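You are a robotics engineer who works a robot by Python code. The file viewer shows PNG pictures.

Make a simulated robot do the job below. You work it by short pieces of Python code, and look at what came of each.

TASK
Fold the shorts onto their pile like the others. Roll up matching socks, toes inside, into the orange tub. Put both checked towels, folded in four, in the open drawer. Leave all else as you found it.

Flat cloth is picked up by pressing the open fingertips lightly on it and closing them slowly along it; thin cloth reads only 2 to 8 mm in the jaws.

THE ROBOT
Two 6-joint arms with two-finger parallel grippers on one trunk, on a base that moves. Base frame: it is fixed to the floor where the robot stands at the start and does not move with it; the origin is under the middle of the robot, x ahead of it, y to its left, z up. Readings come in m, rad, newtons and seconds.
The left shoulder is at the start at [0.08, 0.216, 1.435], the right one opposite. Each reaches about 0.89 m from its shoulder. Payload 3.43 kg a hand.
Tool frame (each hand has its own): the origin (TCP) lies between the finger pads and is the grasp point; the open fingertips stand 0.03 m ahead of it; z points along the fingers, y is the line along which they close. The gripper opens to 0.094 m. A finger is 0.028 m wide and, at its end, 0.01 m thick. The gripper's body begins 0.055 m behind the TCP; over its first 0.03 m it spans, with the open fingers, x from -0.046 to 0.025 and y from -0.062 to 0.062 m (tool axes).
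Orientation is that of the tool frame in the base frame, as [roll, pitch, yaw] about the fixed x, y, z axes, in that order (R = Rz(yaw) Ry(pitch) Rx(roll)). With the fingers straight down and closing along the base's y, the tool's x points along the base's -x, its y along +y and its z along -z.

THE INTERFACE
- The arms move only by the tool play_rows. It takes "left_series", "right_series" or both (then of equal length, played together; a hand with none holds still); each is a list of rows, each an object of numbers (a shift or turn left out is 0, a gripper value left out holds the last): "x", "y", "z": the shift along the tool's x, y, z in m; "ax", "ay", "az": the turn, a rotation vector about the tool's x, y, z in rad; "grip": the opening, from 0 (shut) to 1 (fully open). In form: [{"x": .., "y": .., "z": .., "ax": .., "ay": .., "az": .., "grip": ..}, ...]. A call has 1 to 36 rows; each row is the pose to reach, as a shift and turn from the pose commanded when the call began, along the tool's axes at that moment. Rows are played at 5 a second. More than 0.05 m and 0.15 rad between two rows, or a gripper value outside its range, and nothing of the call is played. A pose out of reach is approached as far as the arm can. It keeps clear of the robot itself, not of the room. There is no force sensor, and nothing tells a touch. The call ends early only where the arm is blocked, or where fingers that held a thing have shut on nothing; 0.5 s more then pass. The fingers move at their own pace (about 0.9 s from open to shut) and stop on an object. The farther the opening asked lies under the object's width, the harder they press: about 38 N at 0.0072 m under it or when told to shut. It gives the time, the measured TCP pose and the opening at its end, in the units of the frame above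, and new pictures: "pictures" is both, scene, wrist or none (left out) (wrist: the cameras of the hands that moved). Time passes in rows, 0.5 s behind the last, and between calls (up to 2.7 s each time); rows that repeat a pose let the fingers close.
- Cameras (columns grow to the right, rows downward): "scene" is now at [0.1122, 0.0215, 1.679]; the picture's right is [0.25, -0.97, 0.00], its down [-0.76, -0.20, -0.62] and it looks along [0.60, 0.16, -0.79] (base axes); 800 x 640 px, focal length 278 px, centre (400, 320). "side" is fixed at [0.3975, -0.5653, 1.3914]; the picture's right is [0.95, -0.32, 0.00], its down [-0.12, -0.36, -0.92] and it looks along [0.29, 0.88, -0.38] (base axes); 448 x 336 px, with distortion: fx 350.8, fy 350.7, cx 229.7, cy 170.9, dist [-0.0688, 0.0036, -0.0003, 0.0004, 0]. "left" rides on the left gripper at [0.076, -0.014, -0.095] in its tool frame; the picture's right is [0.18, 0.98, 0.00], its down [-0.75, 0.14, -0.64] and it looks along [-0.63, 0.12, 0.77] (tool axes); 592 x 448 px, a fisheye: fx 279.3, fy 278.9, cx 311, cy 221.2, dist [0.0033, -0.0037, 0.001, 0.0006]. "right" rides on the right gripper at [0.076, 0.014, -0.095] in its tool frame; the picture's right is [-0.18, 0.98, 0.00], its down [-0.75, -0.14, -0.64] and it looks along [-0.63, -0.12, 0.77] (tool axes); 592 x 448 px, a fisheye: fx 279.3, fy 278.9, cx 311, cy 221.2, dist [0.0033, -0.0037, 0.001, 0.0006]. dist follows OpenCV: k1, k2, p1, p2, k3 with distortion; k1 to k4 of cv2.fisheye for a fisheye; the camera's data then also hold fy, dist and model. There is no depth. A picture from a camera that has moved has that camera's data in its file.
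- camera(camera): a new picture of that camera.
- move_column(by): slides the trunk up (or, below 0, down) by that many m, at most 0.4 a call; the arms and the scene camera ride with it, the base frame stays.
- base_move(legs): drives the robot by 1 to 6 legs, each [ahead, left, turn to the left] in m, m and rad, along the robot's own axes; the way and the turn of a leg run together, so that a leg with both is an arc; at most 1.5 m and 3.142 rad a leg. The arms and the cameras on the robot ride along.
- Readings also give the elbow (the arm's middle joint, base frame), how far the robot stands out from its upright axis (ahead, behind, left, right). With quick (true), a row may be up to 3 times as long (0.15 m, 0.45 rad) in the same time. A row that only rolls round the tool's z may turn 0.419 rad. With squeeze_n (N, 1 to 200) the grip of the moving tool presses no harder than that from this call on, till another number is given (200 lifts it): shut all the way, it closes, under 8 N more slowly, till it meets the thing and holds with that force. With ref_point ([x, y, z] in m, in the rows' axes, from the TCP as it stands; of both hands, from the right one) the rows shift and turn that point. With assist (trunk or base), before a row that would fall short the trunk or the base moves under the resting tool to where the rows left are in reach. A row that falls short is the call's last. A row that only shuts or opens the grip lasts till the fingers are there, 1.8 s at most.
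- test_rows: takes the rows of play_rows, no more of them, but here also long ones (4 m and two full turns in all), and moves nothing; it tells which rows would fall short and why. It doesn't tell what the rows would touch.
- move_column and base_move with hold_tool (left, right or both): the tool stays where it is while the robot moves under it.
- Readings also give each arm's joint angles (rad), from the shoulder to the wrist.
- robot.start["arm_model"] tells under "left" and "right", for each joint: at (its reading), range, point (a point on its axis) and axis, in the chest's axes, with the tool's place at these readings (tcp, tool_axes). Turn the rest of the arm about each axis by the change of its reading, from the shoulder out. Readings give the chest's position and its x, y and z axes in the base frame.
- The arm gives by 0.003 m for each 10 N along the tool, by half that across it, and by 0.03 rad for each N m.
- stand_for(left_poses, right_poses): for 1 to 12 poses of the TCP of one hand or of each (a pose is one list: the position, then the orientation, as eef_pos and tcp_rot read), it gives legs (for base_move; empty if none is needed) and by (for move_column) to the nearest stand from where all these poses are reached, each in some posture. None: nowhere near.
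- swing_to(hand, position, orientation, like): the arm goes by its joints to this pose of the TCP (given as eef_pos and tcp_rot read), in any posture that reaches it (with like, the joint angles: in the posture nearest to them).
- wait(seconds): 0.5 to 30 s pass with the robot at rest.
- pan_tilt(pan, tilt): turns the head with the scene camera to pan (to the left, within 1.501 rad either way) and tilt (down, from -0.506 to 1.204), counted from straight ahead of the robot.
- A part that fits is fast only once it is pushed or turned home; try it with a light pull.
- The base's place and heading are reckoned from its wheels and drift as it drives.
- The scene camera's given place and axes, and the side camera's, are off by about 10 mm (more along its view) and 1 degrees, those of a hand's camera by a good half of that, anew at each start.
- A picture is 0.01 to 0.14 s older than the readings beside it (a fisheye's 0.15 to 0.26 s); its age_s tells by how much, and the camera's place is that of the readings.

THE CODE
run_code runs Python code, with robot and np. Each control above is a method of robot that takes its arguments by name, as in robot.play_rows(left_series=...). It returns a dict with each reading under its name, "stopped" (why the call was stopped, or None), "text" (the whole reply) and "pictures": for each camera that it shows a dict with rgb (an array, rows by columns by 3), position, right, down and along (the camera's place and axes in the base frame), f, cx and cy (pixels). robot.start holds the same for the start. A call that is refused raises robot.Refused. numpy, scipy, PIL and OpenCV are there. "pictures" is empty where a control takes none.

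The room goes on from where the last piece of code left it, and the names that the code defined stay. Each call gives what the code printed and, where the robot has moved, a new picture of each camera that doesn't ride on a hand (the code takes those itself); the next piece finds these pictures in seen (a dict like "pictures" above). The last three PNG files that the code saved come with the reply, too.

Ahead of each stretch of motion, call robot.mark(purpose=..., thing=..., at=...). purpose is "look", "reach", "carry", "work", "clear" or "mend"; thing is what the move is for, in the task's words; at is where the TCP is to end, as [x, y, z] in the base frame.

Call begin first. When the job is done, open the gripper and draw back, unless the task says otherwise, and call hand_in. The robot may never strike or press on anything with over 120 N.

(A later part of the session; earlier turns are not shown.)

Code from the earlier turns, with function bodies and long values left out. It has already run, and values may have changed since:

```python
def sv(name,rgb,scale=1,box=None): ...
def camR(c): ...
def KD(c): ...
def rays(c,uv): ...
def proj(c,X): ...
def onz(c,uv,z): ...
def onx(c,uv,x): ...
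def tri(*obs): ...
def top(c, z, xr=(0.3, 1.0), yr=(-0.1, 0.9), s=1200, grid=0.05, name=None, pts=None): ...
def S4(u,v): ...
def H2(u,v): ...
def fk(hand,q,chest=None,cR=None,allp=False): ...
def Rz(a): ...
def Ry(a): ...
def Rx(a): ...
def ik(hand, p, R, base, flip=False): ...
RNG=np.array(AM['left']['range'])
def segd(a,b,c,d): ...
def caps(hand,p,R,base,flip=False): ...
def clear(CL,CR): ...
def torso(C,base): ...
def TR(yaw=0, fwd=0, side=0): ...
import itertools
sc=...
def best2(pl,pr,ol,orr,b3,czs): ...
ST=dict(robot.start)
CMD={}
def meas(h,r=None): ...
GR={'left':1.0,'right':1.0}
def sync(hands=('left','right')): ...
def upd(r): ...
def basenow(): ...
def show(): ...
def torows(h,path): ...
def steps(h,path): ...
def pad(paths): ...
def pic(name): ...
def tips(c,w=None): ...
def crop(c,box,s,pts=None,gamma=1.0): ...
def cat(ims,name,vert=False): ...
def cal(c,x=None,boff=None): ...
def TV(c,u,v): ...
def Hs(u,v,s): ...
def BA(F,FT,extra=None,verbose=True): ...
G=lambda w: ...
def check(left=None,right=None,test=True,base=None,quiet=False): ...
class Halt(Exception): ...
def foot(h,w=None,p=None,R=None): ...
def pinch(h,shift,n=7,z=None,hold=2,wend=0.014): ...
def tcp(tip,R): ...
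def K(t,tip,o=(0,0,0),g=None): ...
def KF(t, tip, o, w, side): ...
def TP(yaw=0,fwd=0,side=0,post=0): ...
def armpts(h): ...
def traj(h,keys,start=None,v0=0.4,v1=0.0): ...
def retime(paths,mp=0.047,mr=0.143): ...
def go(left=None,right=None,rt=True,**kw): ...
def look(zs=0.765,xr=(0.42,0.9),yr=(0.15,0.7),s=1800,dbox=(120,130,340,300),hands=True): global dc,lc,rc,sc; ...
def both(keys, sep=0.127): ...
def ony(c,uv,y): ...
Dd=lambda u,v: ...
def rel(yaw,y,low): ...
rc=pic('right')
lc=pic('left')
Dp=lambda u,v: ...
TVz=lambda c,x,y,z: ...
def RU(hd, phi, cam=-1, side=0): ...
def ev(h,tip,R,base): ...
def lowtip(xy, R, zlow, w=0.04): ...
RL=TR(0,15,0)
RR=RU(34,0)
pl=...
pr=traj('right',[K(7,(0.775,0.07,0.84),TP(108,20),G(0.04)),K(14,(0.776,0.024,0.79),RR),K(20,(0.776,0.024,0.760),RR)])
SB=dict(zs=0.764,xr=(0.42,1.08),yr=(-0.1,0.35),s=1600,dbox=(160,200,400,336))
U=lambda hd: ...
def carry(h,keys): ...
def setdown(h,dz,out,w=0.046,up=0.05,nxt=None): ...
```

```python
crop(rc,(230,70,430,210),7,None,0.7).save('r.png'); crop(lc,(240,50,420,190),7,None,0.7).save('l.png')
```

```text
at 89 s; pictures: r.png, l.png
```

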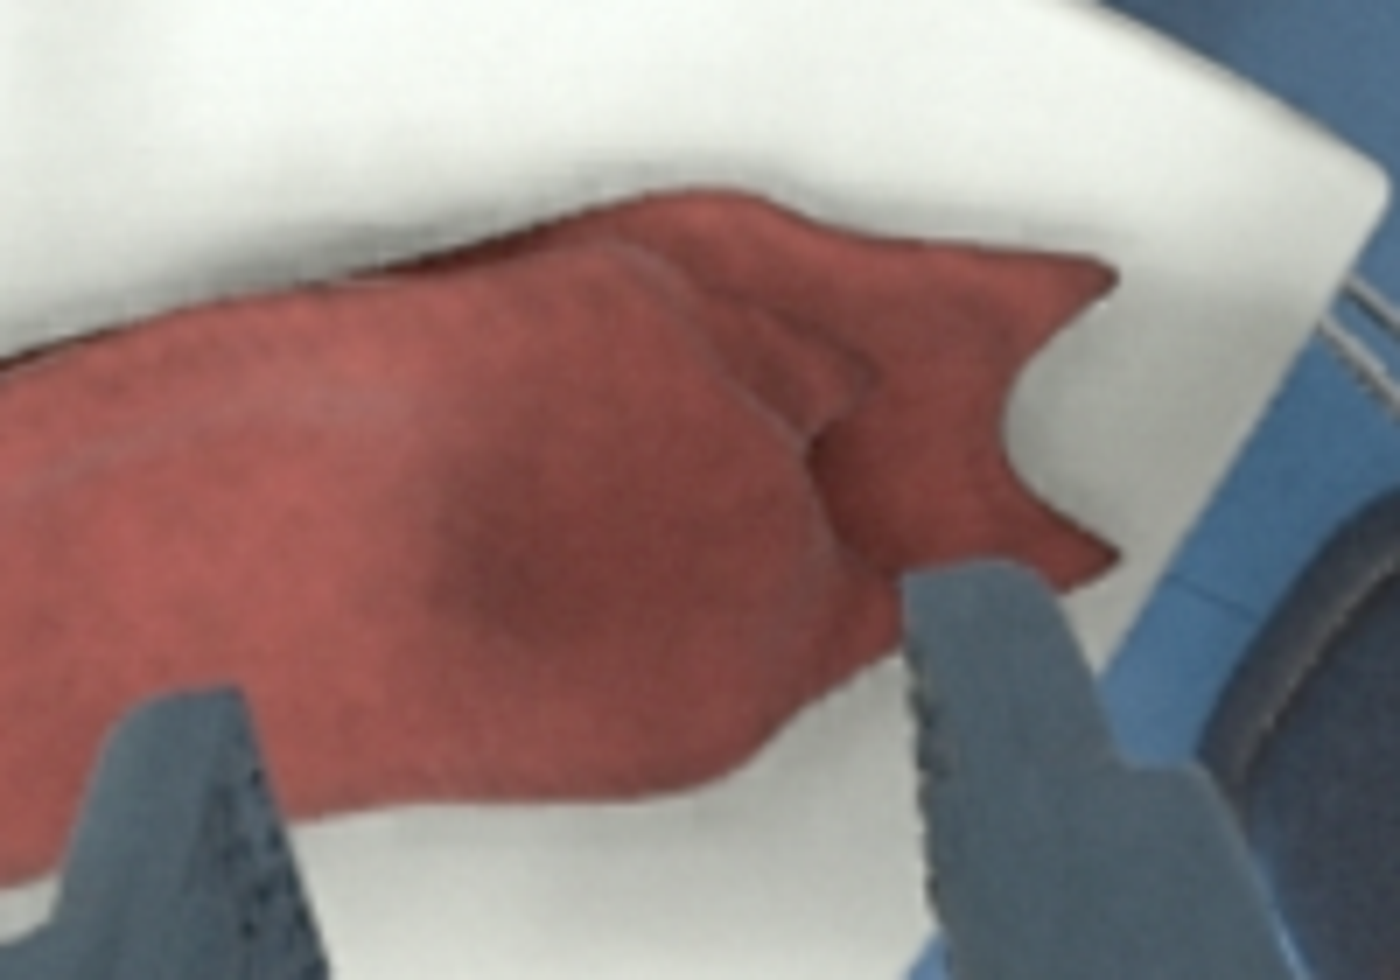

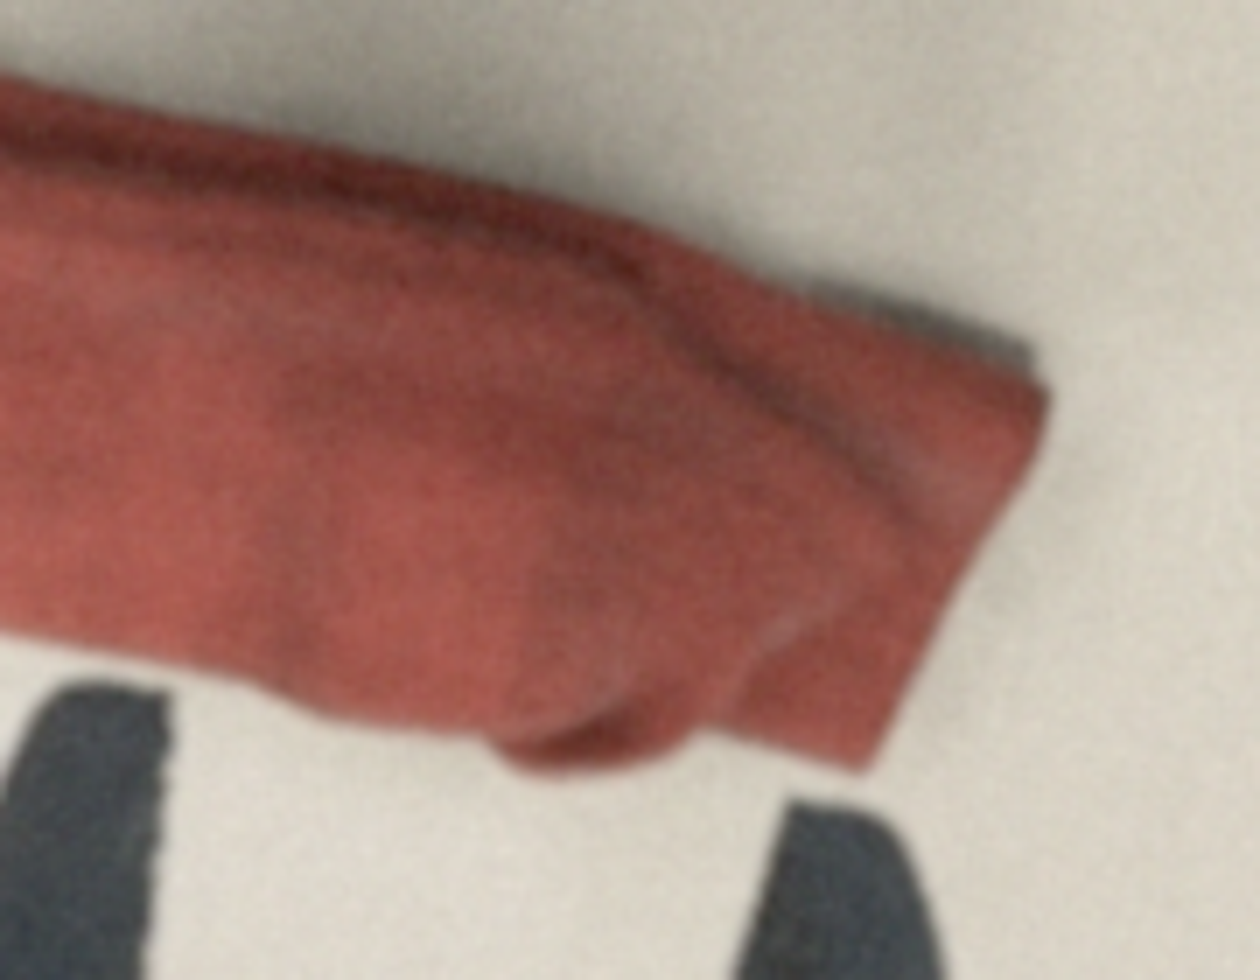

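```python
def pinch(h,shift,n=6,wend=0.016,dz=0.0):
    p,R=CMD[h]; w0=GR[h]*0.094; shift=np.array(shift,float); out=[]
    for i in range(1,n+1):
        out.append((p+shift*(i-0.7)/n+[0,0,dz*i/n],R,G(w0+(wend-w0)*i/n)))
    q=p+shift+[0,0,dz]
    return out+[(q,R,G(wend)),(q,R,0.0)]
toe=np.array([0.4715,-0.0075,0]); c=toe+U(34)*0.027
pl=traj('left',[K(12,(0.58,0.33,0.85),TP(-70,10,-30),G(0.046))])
pr=traj('right',[K(6,(c[0],c[1],0.795),RR,G(0.062)),K(12,(c[0],c[1],0.7615),RR)])
robot.mark(purpose='reach',thing='red socks',at=[c[0],c[1],0.7915])
go(pl,pr)
def look2(box=(170,30,450,270)):
    global rc,lc,dc,sc
    rc=pic('right'); lc=pic('left'); dc=pic('side'); sc=pic('scene')
    crop(rc,box,4,None,0.7).save('r.png')
    cat([crop(lc,(0,0,592,448),1.4,None,0.7),crop(sc,(395,380,515,510),5,None,0.7)],'l.png')
look2()
```

```text
rows 12 {'left': (0.0204, 0.146), 'right': (0.0075, 0.0)} arms/torso/joint margin/short [ 0.032 -0.005  0.158  0.   ]
every row is in reach
t 92.3 stopped None base [0.2095, 0.1566, -0.003] chest z 1.3497
  left [0.5743 0.3447 0.8767] err mm [-0.5 -0.1  1.1] rot err [ 0.003 -0.     0.001] w 0.0455 q [0.295, -0.253, 0.0, 2.135, 0.564, -1.812, -1.311]
  right [0.4934 0.0075 0.7938] err mm [-0.5 -0.1  2.3] rot err [ 0.004 -0.002  0.003] w 0.0625 q [-0.326, -0.398, 0.0, 2.077, 0.002, -1.676, -1.841]
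wall 8.1
at 92 s; pictures: scene, side, r.png, l.png
```

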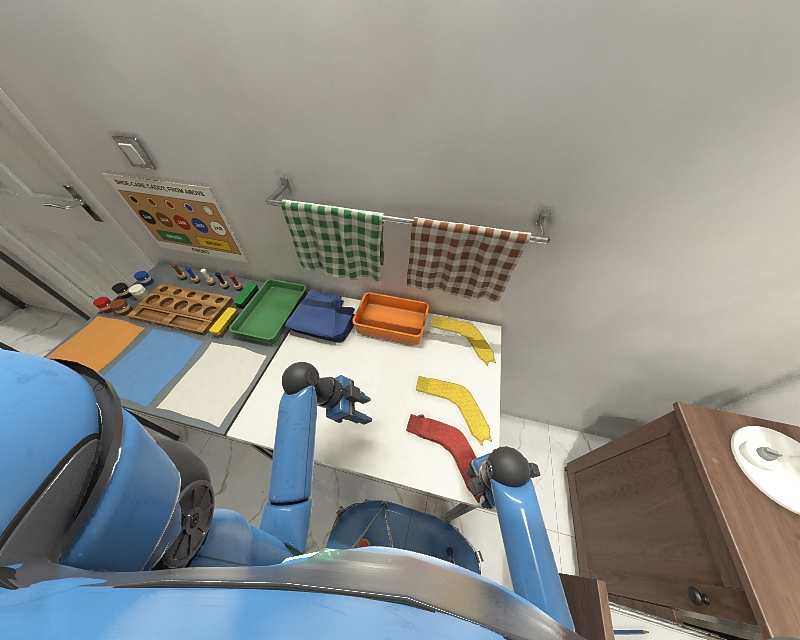

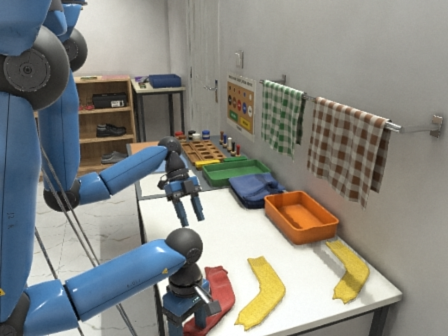

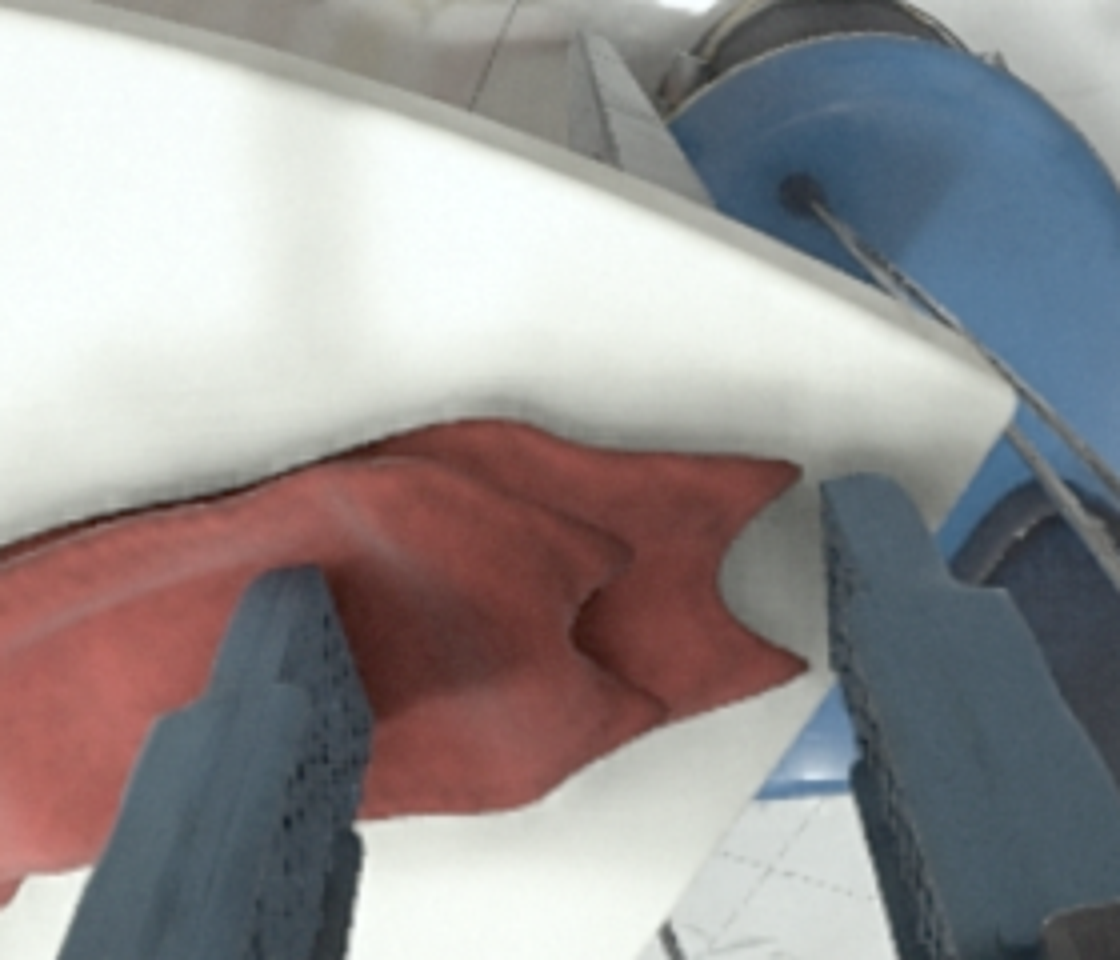

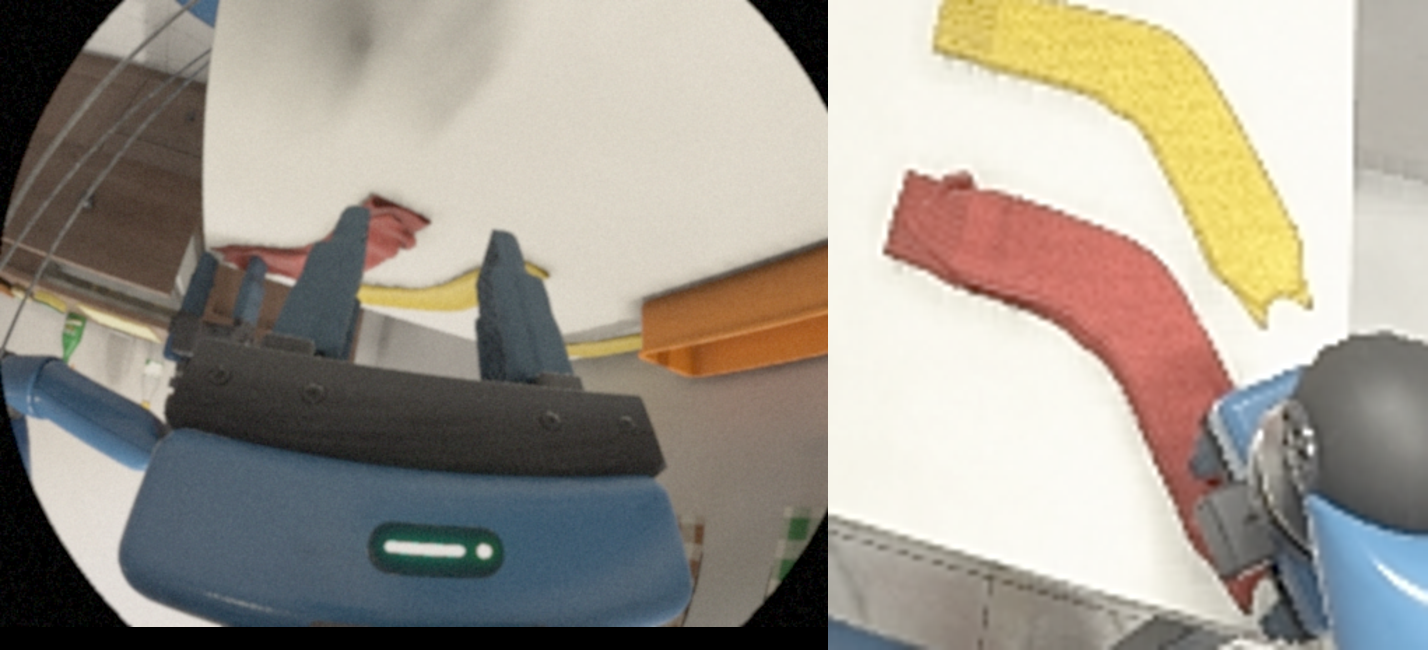

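```python
def fingertip(h,side,cmd=True):
    p,R=CMD[h] if cmd else meas(h); w=GR[h]*0.094 if cmd else ST[h+'_gripper_width']
    return p+0.03*R[:,2]+side*w/2*R[:,1]
def closeon(h,ft,side,Rf,w0,w1,wc,n=6):
    # finger 'side' keeps its tip at ft while the jaws go from w0 to w1 and then shut (on a thing about wc thick); Rf(f) gives the orientation
    out=[]
    for i in range(1,n+1):
        R=Rf(i/n); wl=w0+(w1-w0)*(i-0.7)/n
        out.append((ft-0.03*R[:,2]-side*wl/2*R[:,1],R,G(w0+(w1-w0)*i/n)))
    R=Rf(1); q=ft-0.03*R[:,2]-side*(w1+wc)/4*R[:,1]
    return out+[(q,R,G(w1)),(q,R,0.0)]
ft=fingertip('right',-1); ft[2]=0.7625
robot.mark(purpose='work',thing='red socks',at=list(ft+[0,0,0.03]))
go(None,closeon('right',ft,-1,lambda f:RU(34,3+5*f*f),0.062,0.018,0.009),squeeze_n=15)
look2()
```

```text
rows 8 {'right': (0.0048, 0.055)} arms/torso/joint margin/short [0.245 0.026 0.402 0.   ]
every row is in reach
t 95.6 stopped None base [0.2095, 0.1566, -0.003] chest z 1.3497
  left [0.5742 0.345  0.8768] err mm [-0.6  0.2  1.2] rot err [ 0.003 -0.     0.001] w 0.0455 q [0.297, -0.253, 0.0, 2.136, 0.565, -1.812, -1.311]
  right [0.5101 0.0193 0.7931] err mm [-0.5  0.4  1.8] rot err [ 0.004 -0.003  0.   ] w 0.0055 q [-0.316, -0.422, 0.0, 2.084, 0.042, -1.522, -1.847]
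wall 28.3
at 96 s; pictures: scene, side, r.png, l.png
```

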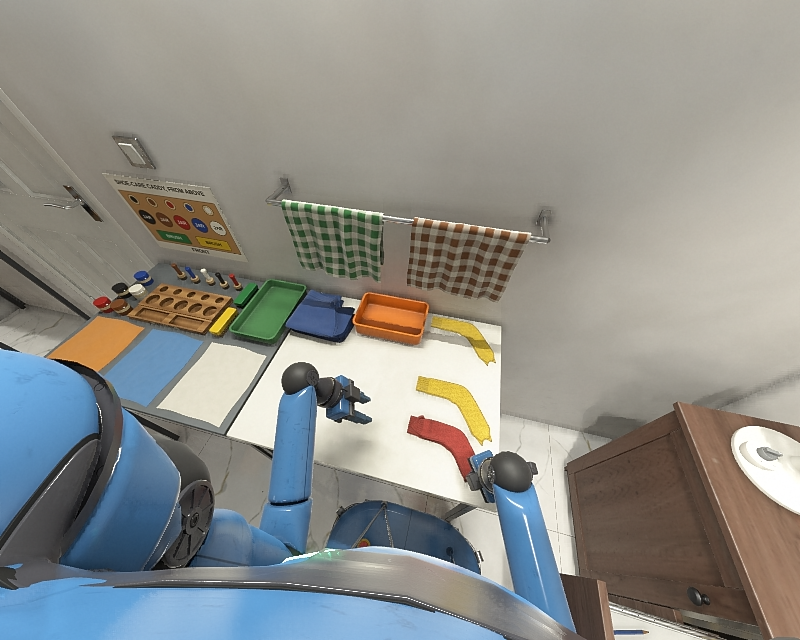

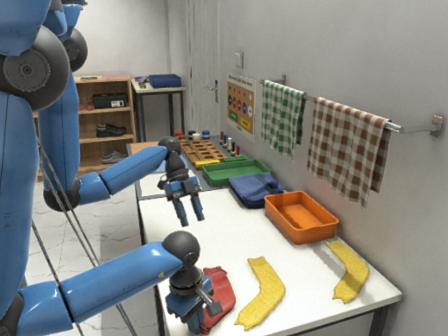

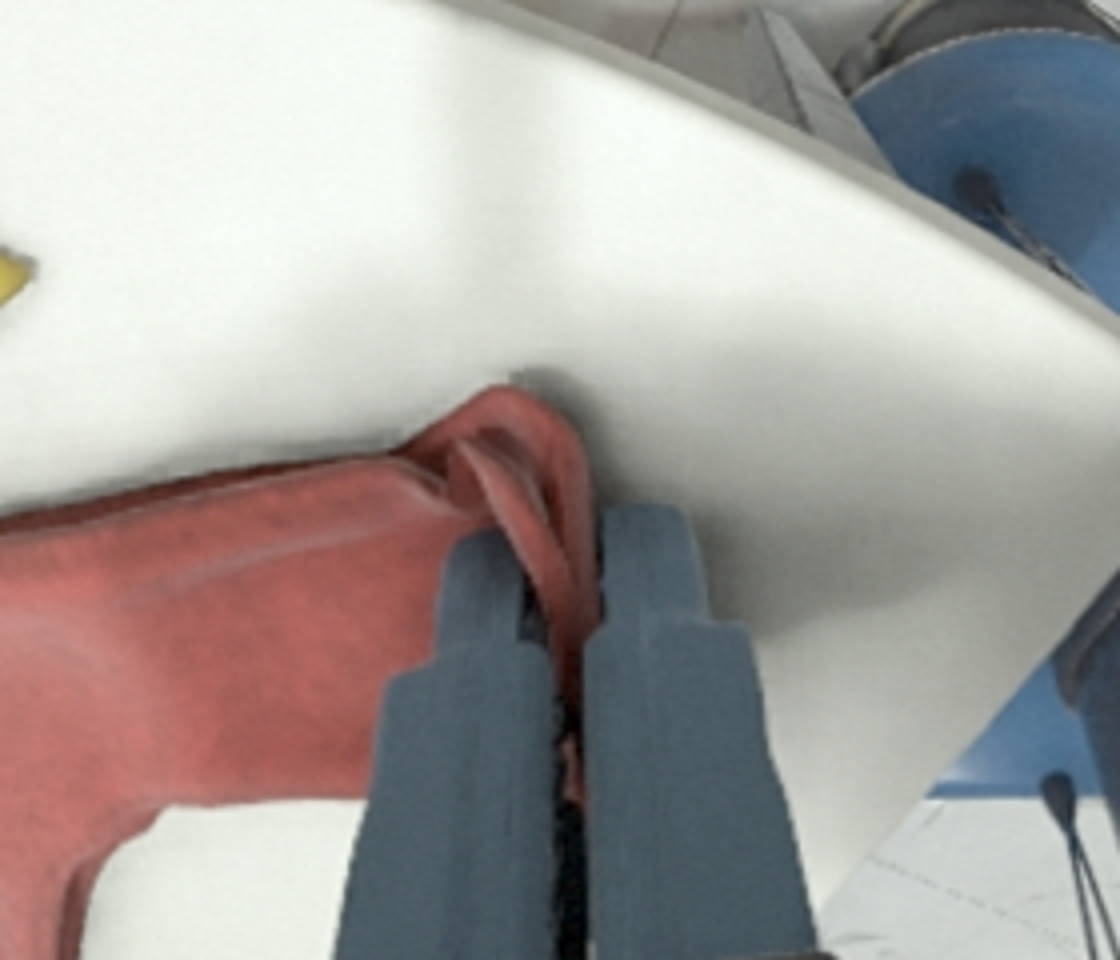

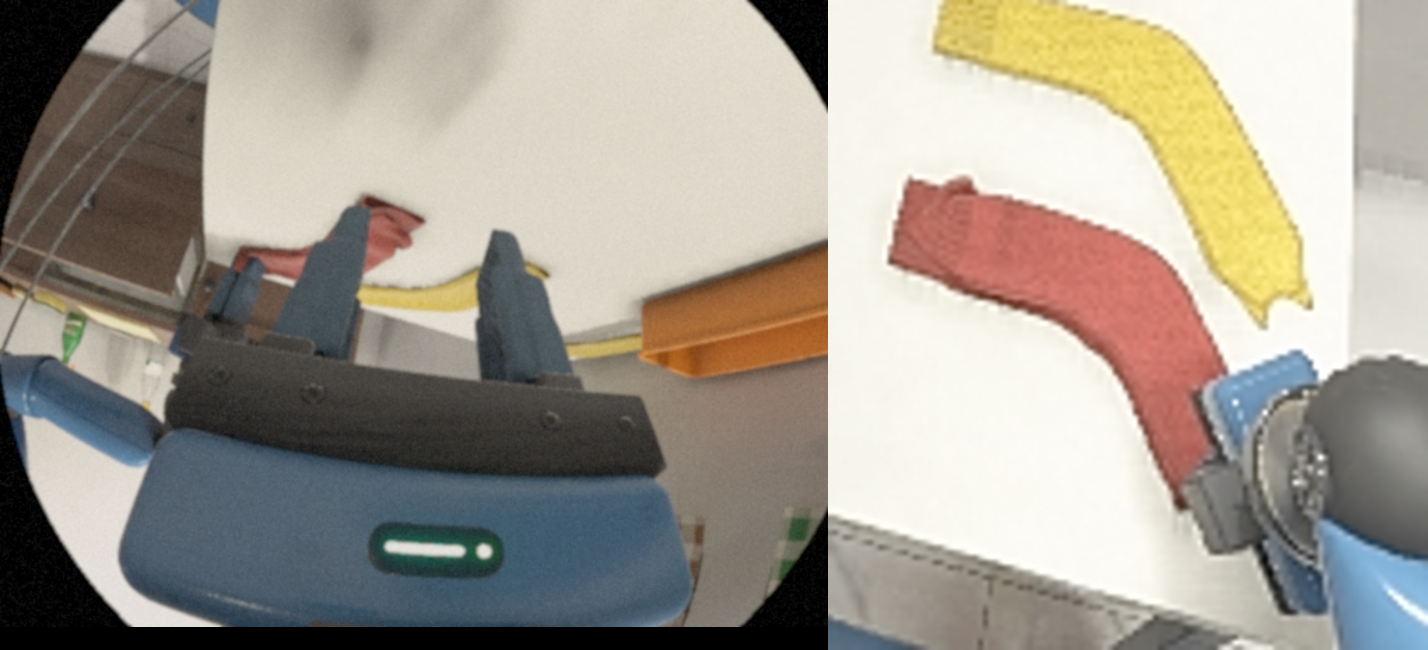

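```python
p,R=meas('right'); pts=[p+R@np.array([x,0,z]) for x in(0.014,) for z in(0.03,0.02,0.01,0,-0.01,-0.02)]
crop(rc,(250,110,370,270),7,proj(cal(rc),pts),0.55).save('r.png')
crop(lc,(120,140,260,240),8,None,0.6).save('l.png'); crop(dc,(160,270,250,336),10,None,0.6).save('d.png')
```

```text
at 96 s; pictures: r.png, l.png, d.png
```

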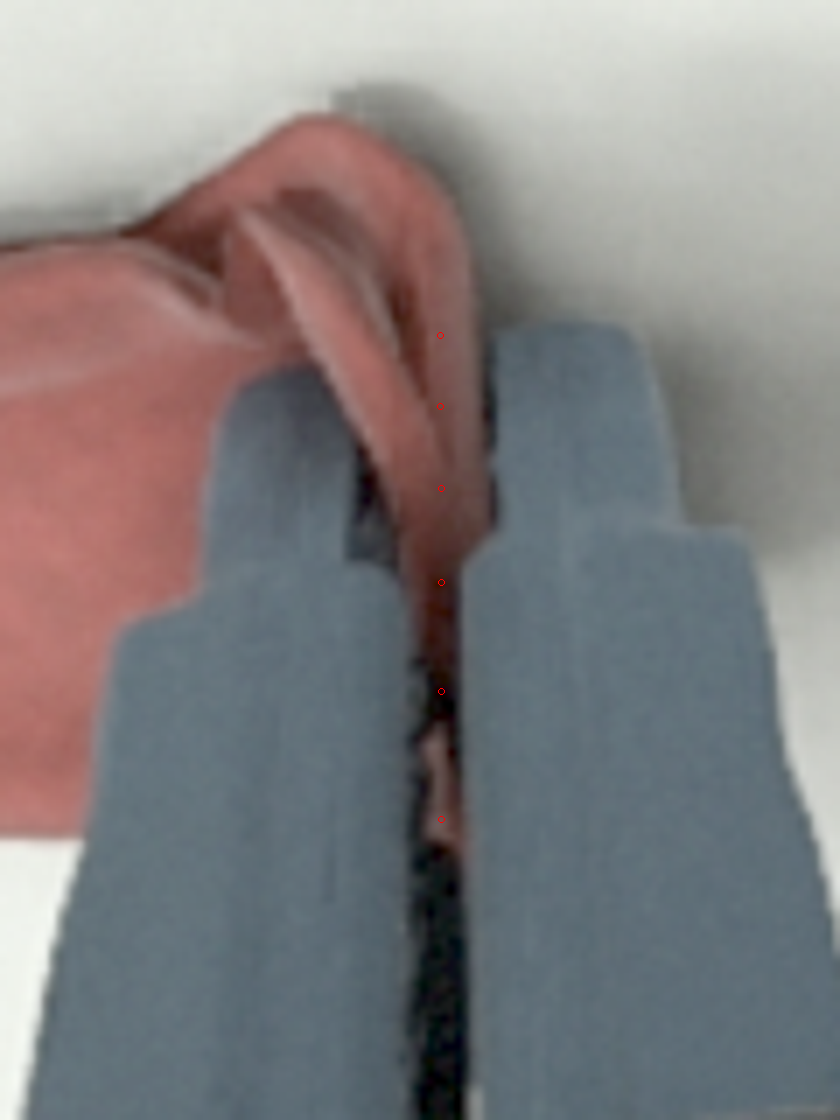

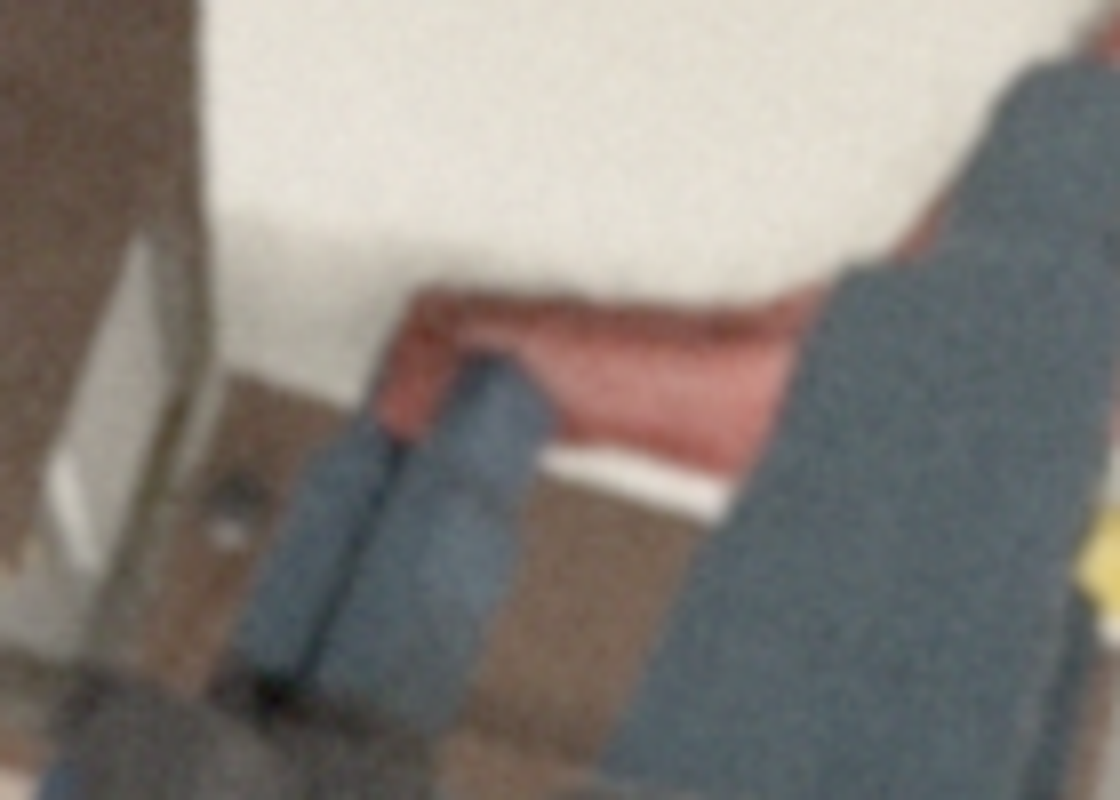

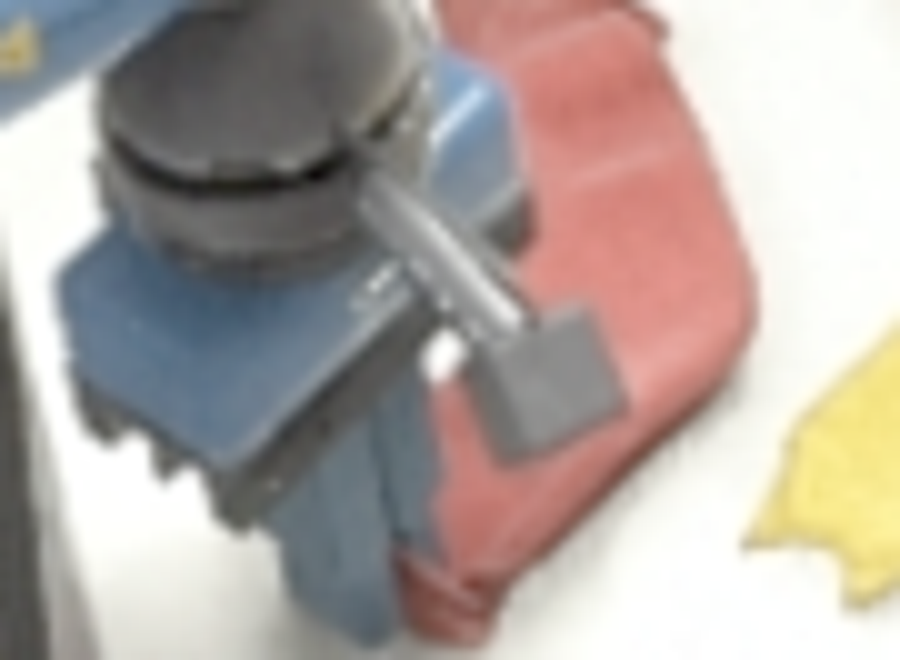

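```python
p,R=CMD['right']; up=-R[:,2]
P=[(p+up*0.001,R,G(0.015)),(p+up*0.002,R,G(0.015))]+[(p+up*d,R,G(0.015)) for d in(0.006,0.011,0.014)]+[(p+up*0.014,R,0.0)]
tip0=p+0.03*R[:,2]; print(tip0)
e=tip0-U(34)*0.004; e[2]=0.777
P+=traj('right',[K(5,tip0+[0,0,0.019]-U(34)*0.002,RU(34,-22),0),K(10,e,RU(34,-48),0)],start=P[-1])
go(None,P)
look2()
```

```text
[0.51404264 0.02119537 0.76156058]
rows 16 {'right': (0.005, 0.123)} arms/torso/joint margin/short [ 0.169  0.026 -0.307  0.   ]
right hand would fall short: row 11, 12, 13, 14, 15, 16 (row 11: joint 5 at its end (1 is at the shoulder); short by 0.004 m and 0.105 rad; the last pose is in reach with the trunk moved by 0.1 m; with assist the robot looks for a place from which the rows are in reach)
Traceback (most recent call last):
  File "code50", line 7, in <module>
    go(None,P)
    ~~^^^^^^^^
  File "code29", line 21, in go
    return _go(p.get('left'),p.get('right'),**kw)
  File "code14", line 24, in go
    if not force and not check(left,right): raise Halt('check failed')
                                            ^^^^^^^^^^^^^^^^^^^^^^^^^^
Halt: check failed
at 96 s; pictures: scene, side
```

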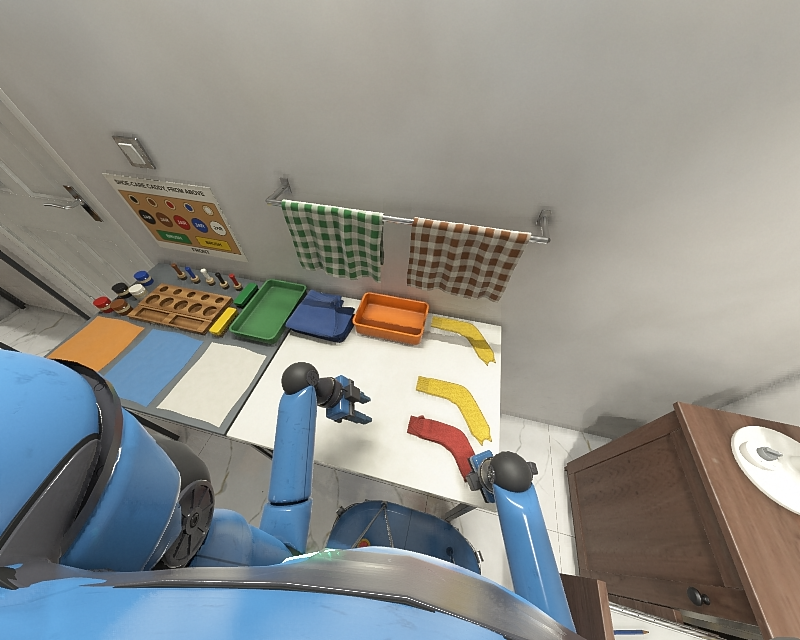

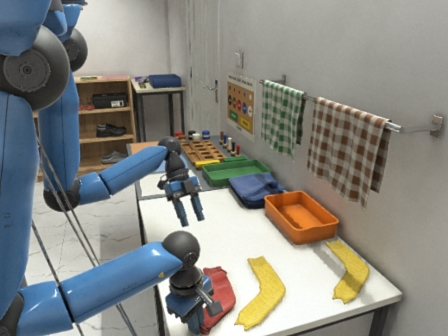

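```python
def rng(h,tip,hd,base,cam=-1):
    def ok(ph):
        C,q,sh,mar=caps(h,tcp(tip,RU(hd,ph,cam)),RU(hd,ph,cam),base)
        m=min(min(q[i]-RNG[i,0],RNG[i,1]-q[i]) for i in(0,1,3,4,5))
        return sh==0 and m>0.03 and (h=='right' or torso(C,base)>0.005) and not(C[0][1][0]>0.38 and C[0][1][2]<0.83)
    if not ok(0): return (0,0)
    lo=0
    while lo>-70 and ok(lo-5): lo-=5
    hi=0
    while hi<45 and ok(hi+5): hi+=5
    return lo,hi
for name,d in(('red',-0.135),('yel',0)):
  res=[]
  for bx,by,cz in itertools.product((0.17,0.23),(0.157,0.3,0.4,0.5,0.6),(1.24,1.28,1.32,1.35,1.38,1.42)):
    base=(bx,by,0,cz); r=[rng('right',(x+d,y,0.78),hd,base) for x,y,hd in((0.65,0.022,34),(0.70,0.06,34),(0.735,0.11,80),(0.738,0.18,90))]
    res.append((sum(-a for a,b in r)+0.5*sum(min(b,30) for a,b in r)+2*min(-a for a,b in r),base,r))
  res.sort(key=lambda r:-r[0]); print(name); [print(' ',r) for r in res[:7]]; print([r for r in res if r[1][1]==0.157][:2])
```

```text
red
  (465.0, (0.23, 0.5, 0, 1.38), [(-70, 45), (-65, 45), (-70, 45), (-70, 45)])
  (465.0, (0.23, 0.6, 0, 1.32), [(-70, 45), (-70, 45), (-70, 20), (-70, 10)])
  (462.5, (0.23, 0.6, 0, 1.35), [(-70, 45), (-65, 45), (-70, 45), (-70, 25)])
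  (450.0, (0.17, 0.5, 0, 1.35), [(-70, 45), (-60, 45), (-70, 45), (-70, 45)])
  (445.0, (0.23, 0.4, 0, 1.42), [(-65, 45), (-60, 45), (-70, 45), (-70, 45)])
  (445.0, (0.23, 0.6, 0, 1.38), [(-65, 45), (-60, 45), (-70, 45), (-70, 45)])
  (440.0, (0.17, 0.6, 0, 1.28), [(-70, 45), (-65, 45), (-70, 10), (-70, 0)])
[(275.0, (0.23, 0.157, 0, 1.42), [(-30, 45), (-35, 45), (-50, 45), (-40, 45)]), (265.0, (0.17, 0.157, 0, 1.42), [(-35, 45), (-40, 45), (-40, 45), (-30, 45)])]
yel
  (410.0, (0.23, 0.5, 0, 1.32), [(-60, 45), (-50, 45), (-70, 45), (-70, 45)])
  (390.0, (0.23, 0.6, 0, 1.28), [(-55, 45), (-45, 45), (-70, 45), (-70, 45)])
  (385.0, (0.23, 0.5, 0, 1.35), [(-50, 45), (-45, 45), (-70, 45), (-70, 45)])
  (370.0, (0.17, 0.5, 0, 1.28), [(-50, 45), (-40, 45), (-70, 45), (-70, 45)])
  (370.0, (0.23, 0.6, 0, 1.32), [(-50, 45), (-40, 45), (-70, 35), (-70, 45)])
  (350.0, (0.17, 0.6, 0, 1.24), [(-45, 45), (-35, 45), (-70, 35), (-70, 45)])
  (350.0, (0.23, 0.4, 0, 1.38), [(-50, 45), (-40, 45), (-60, 45), (-60, 45)])
[(230.0, (0.23, 0.157, 0, 1.38), [(-25, 45), (-35, 45), (-35, 45), (-25, 45)]), (210.0, (0.17, 0.157, 0, 1.35), [(-40, 45), (-25, 45), (-25, 45), (-20, 45)])]
at 96 s; pictures: none, as the robot has not moved
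```

```python
b=basenow()
for cz in(1.25,1.27,1.29):
  for f in(35,40,45):
    RL=TR(0,f,0); A=caps('left',tcp(lowtip((1.005,0.172),RL,0.76),RL),RL,b[:3]+(cz,)); B=caps('right',(0.912,0.027,0.79),RR,b[:3]+(cz,))
    print(cz,f,A[1].round(2),round(A[2],3),B[1].round(2),round(B[2],3),round(clear(A[0],B[0]),3),A[0][1][1].round(2))
for cz in(1.3,1.32,1.34):
    print(cz,[caps('right',(x,0.035,z),RR,b[:3]+(cz,))[1][5].round(2) for x,z in((0.8,0.85),(0.7,0.84),(0.66,0.81),(0.66,0.845))])
print(tri((cal(dc),(363,207)),(cal(sc),(499,302))))
```

```text
1.25 35 [-0.33  0.89  0.    0.5  -0.25 -0.83  0.45] 0 [-0.14  0.96  0.    0.48 -0.   -1.44 -2.02] 0 0.006 [0.87 0.17 0.96]
1.25 40 [-0.33  0.8   0.    0.65 -0.3  -0.8   0.48] 0 [-0.14  0.96  0.    0.48 -0.   -1.44 -2.02] 0 0.007 [0.85 0.17 0.95]
1.25 45 [-0.34  0.73  0.    0.73 -0.36 -0.74  0.52] 0 [-0.14  0.96  0.    0.48 -0.   -1.44 -2.02] 0 0.01 [0.84 0.17 0.94]
1.27 35 [-0.33  1.    0.    0.22 -0.31 -0.66  0.52] 0.006 [-0.14  1.06  0.    0.22 -0.   -1.27 -2.02] 0.006 0.006 [0.87 0.17 0.96]
1.27 40 [-0.33  0.85  0.    0.49 -0.34 -0.7   0.53] 0 [-0.14  1.06  0.    0.22 -0.   -1.27 -2.02] 0.006 0.007 [0.85 0.17 0.95]
1.27 45 [-0.34  0.77  0.    0.6  -0.4  -0.66  0.58] 0 [-0.14  1.06  0.    0.22 -0.   -1.27 -2.02] 0.006 0.01 [0.84 0.17 0.94]
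1.29 35 [-0.33  0.98  0.    0.22 -0.32 -0.63  0.53] 0.015 [-0.14  1.03  0.    0.22 -0.   -1.25 -2.02] 0.014 0.006 [0.87 0.17 0.96]
1.29 40 [-0.33  0.95  0.    0.22 -0.43 -0.54  0.64] 0.007 [-0.14  1.03  0.    0.22 -0.   -1.25 -2.02] 0.014 0.007 [0.85 0.17 0.95]
1.29 45 [-0.34  0.84  0.    0.39 -0.49 -0.53  0.69] 0.002 [-0.14  1.03  0.    0.22 -0.   -1.25 -2.02] 0.014 0.01 [0.84 0.17 0.94]
1.3 [np.float64(-1.86), np.float64(-1.97), np.float64(-1.91), np.float64(-2.02)]
1.32 [np.float64(-1.81), np.float64(-1.91), np.float64(-1.85), np.float64(-1.96)]
1.34 [np.float64(-1.75), np.float64(-1.85), np.float64(-1.79), np.float64(-1.9)]
(array([0.9292, 0.0352, 0.9961]), [0.0011, 0.0011])
at 96 s; pictures: none, as the robot has not moved
```

```python
p,R=CMD['right']; up=-R[:,2]
P=[(p+up*0.001,R,G(0.018)),(p+up*0.003,R,G(0.03)),(p+up*0.006,R,G(0.034))]
P+=traj('right',[K(5,p+0.03*R[:,2]+up*0.065,RU(34,8),G(0.034)),K(11,(0.67,0.02,0.885),RU(34,18)),K(18,(0.83,0.02,0.895),RU(34,6))],start=P[-1])
RL=TR(0,40,0)
pl=traj('left',[K(3,(0.585,0.33,0.852),TP(-68,11,-29)),K(13,(0.76,0.25,0.89),TP(-25,32,-8),G(0.034)),K(21,(0.90,0.172,0.905),RL)])
robot.mark(purpose='reach',thing='yellow socks',at=[0.986,0.172,0.792])
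go(pl,P)
upd(robot.move_column(by=-0.10)); sync(); show()
look(**SB)
```

```text
rows 21 {'left': (0.0265, 0.101), 'right': (0.0364, 0.045)} arms/torso/joint margin/short [ 0.024 -0.004  0.167  0.   ]
every row is in reach
t 100.3 stopped None base [0.2095, 0.1566, -0.003] chest z 1.3497
  left [0.8804 0.1717 0.9292] err mm [-0.3 -0.3  1.2] rot err [-0.003 -0.004 -0.003] w 0.0355 q [-0.407, 0.422, 0.0, 1.428, -0.274, -1.203, 0.419]
  right [0.8264 0.0176 0.9258] err mm [-1.  -0.6  1. ] rot err [-0.003 -0.002  0.003] w 0.0343 q [-0.131, 0.517, 0.0, 1.414, 0.045, -1.834, -2.023]
wall 15.9
t 102.0 stopped None base [0.2096, 0.1566, -0.003] chest z 1.2508
  left [0.8808 0.1721 0.8298] err mm [0. 0. 0.] rot err [0. 0. 0.] w 0.0355 q [-0.407, 0.422, 0.0, 1.424, -0.272, -1.199, 0.417]
  right [0.827  0.0187 0.8268] err mm [0. 0. 0.] rot err [0. 0. 0.] w 0.0343 q [-0.133, 0.518, 0.0, 1.408, 0.045, -1.831, -2.021]
at 102 s; pictures: scene, side, r.png, t1.png, d.png
```

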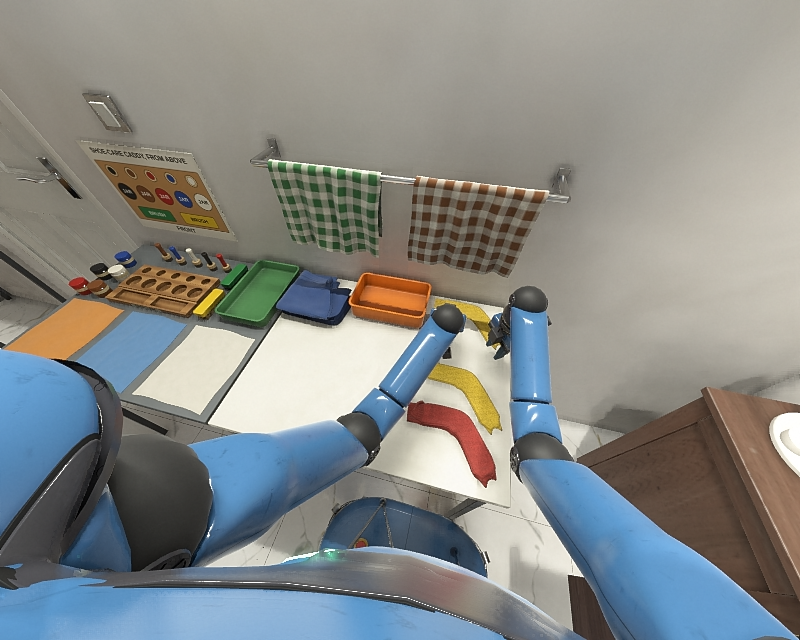

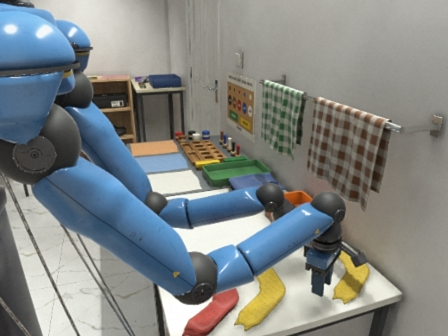

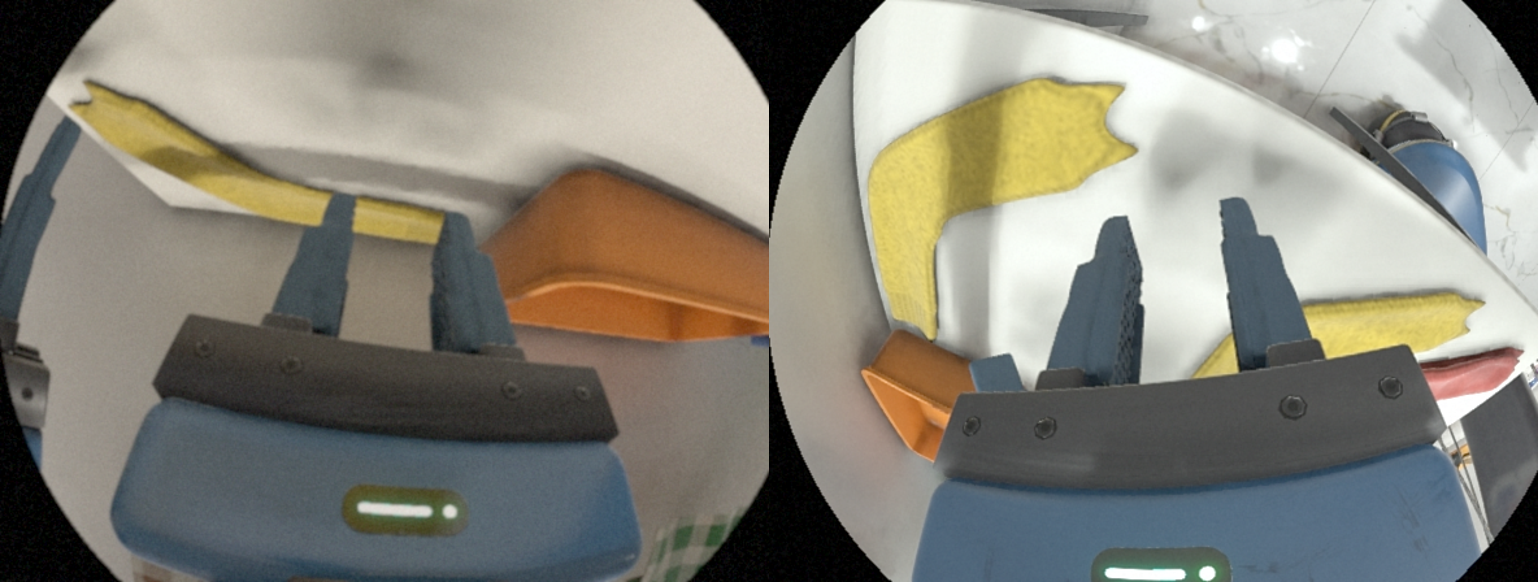

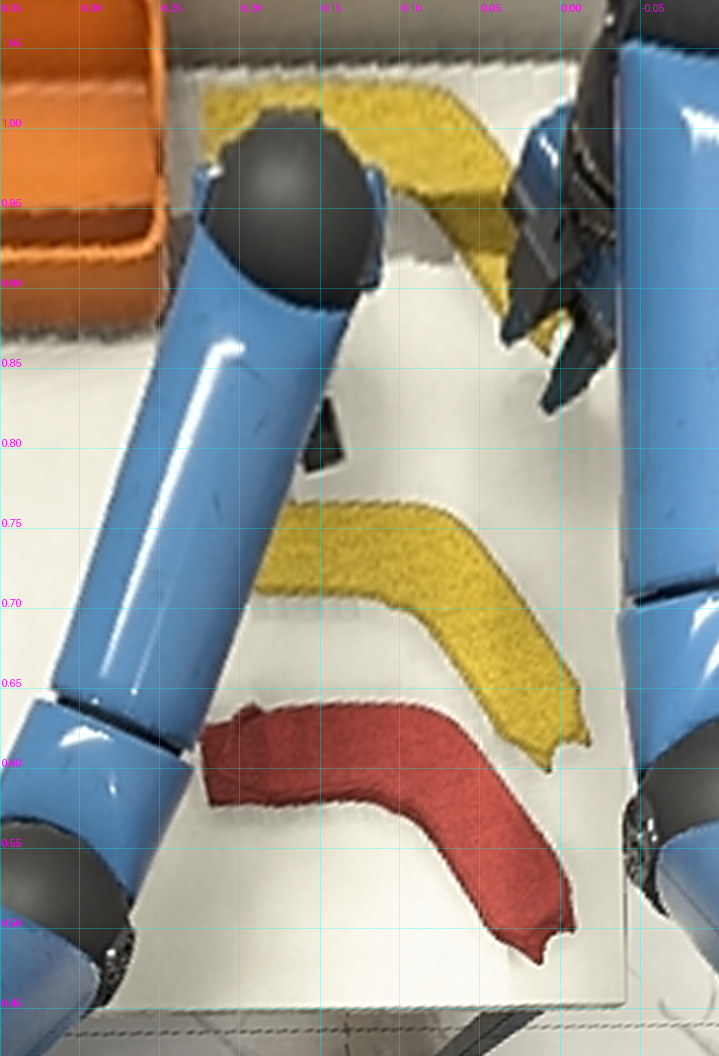

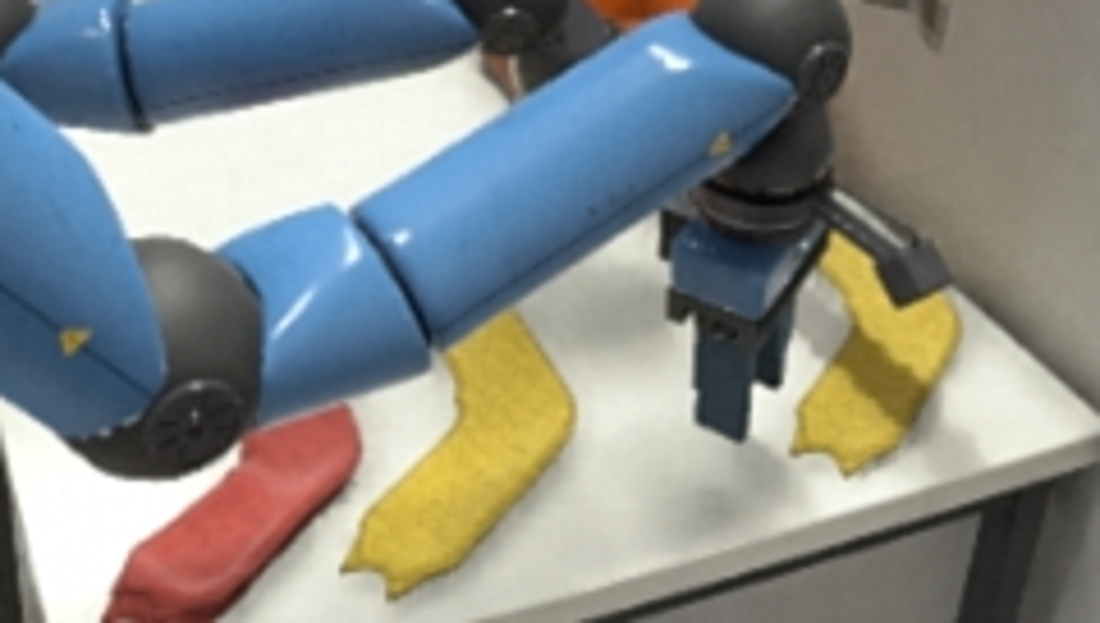

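```python
pl=traj('left',[K(7,lowtip((1.004,0.170),RL,0.785,0.034),RL),K(12,lowtip((1.007,0.170),RL,0.760,0.034),RL)])
pr=traj('right',[K(7,(0.905,0.024,0.785),RR),K(12,(0.908,0.0245,0.760),RR)])
go(pl,pr)
robot.mark(purpose='carry',thing='yellow socks',at=[0.725,0.157,0.80])
go(pinch('left',(0,-0.0125,0),n=4),pinch('right',U(34)*0.0125,n=4),squeeze_n=12)
look(**SB)
```

```text
rows 12 {'left': (0.0197, 0.001), 'right': (0.0148, 0.02)} arms/torso/joint margin/short [0.007 0.111 0.191 0.   ]
every row is in reach
t 105.0 stopped None base [0.2095, 0.1566, -0.003] chest z 1.2508
  left [0.9871 0.1698 0.7934] err mm [-0.6 -0.2  1.4] rot err [0.001 0.002 0.003] w 0.0315 q [-0.34, 0.819, 0.0, 0.614, -0.309, -0.792, 0.489]
  right [0.9082 0.0236 0.7922] err mm [ 0.2 -0.9  2.2] rot err [ 0.006 -0.004 -0.006] w 0.0343 q [-0.136, 0.911, 0.0, 0.585, 0.005, -1.491, -2.025]
wall 8.6
rows 6 {'left': (0.0031, 0.0), 'right': (0.0031, 0.0)} arms/torso/joint margin/short [-0.01   0.197  0.183  0.005]
every row is in reach
t 108.7 stopped None base [0.2095, 0.1566, -0.003] chest z 1.2498
  left [0.987  0.157  0.7933] err mm [-0.7 -0.5  1.3] rot err [-0.003  0.    -0.001] w 0.0032 q [-0.36, 0.848, 0.0, 0.56, -0.328, -0.771, 0.522]
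  right [0.919  0.0306 0.7922] err mm [ 0.6 -0.9  2.2] rot err [ 0.004 -0.001 -0.004] w 0.0037 q [-0.143, 1.061, 0.0, 0.279, 0.005, -1.339, -2.018]
wall 34.9
at 109 s; pictures: scene, side, r.png, t1.png, d.png
```

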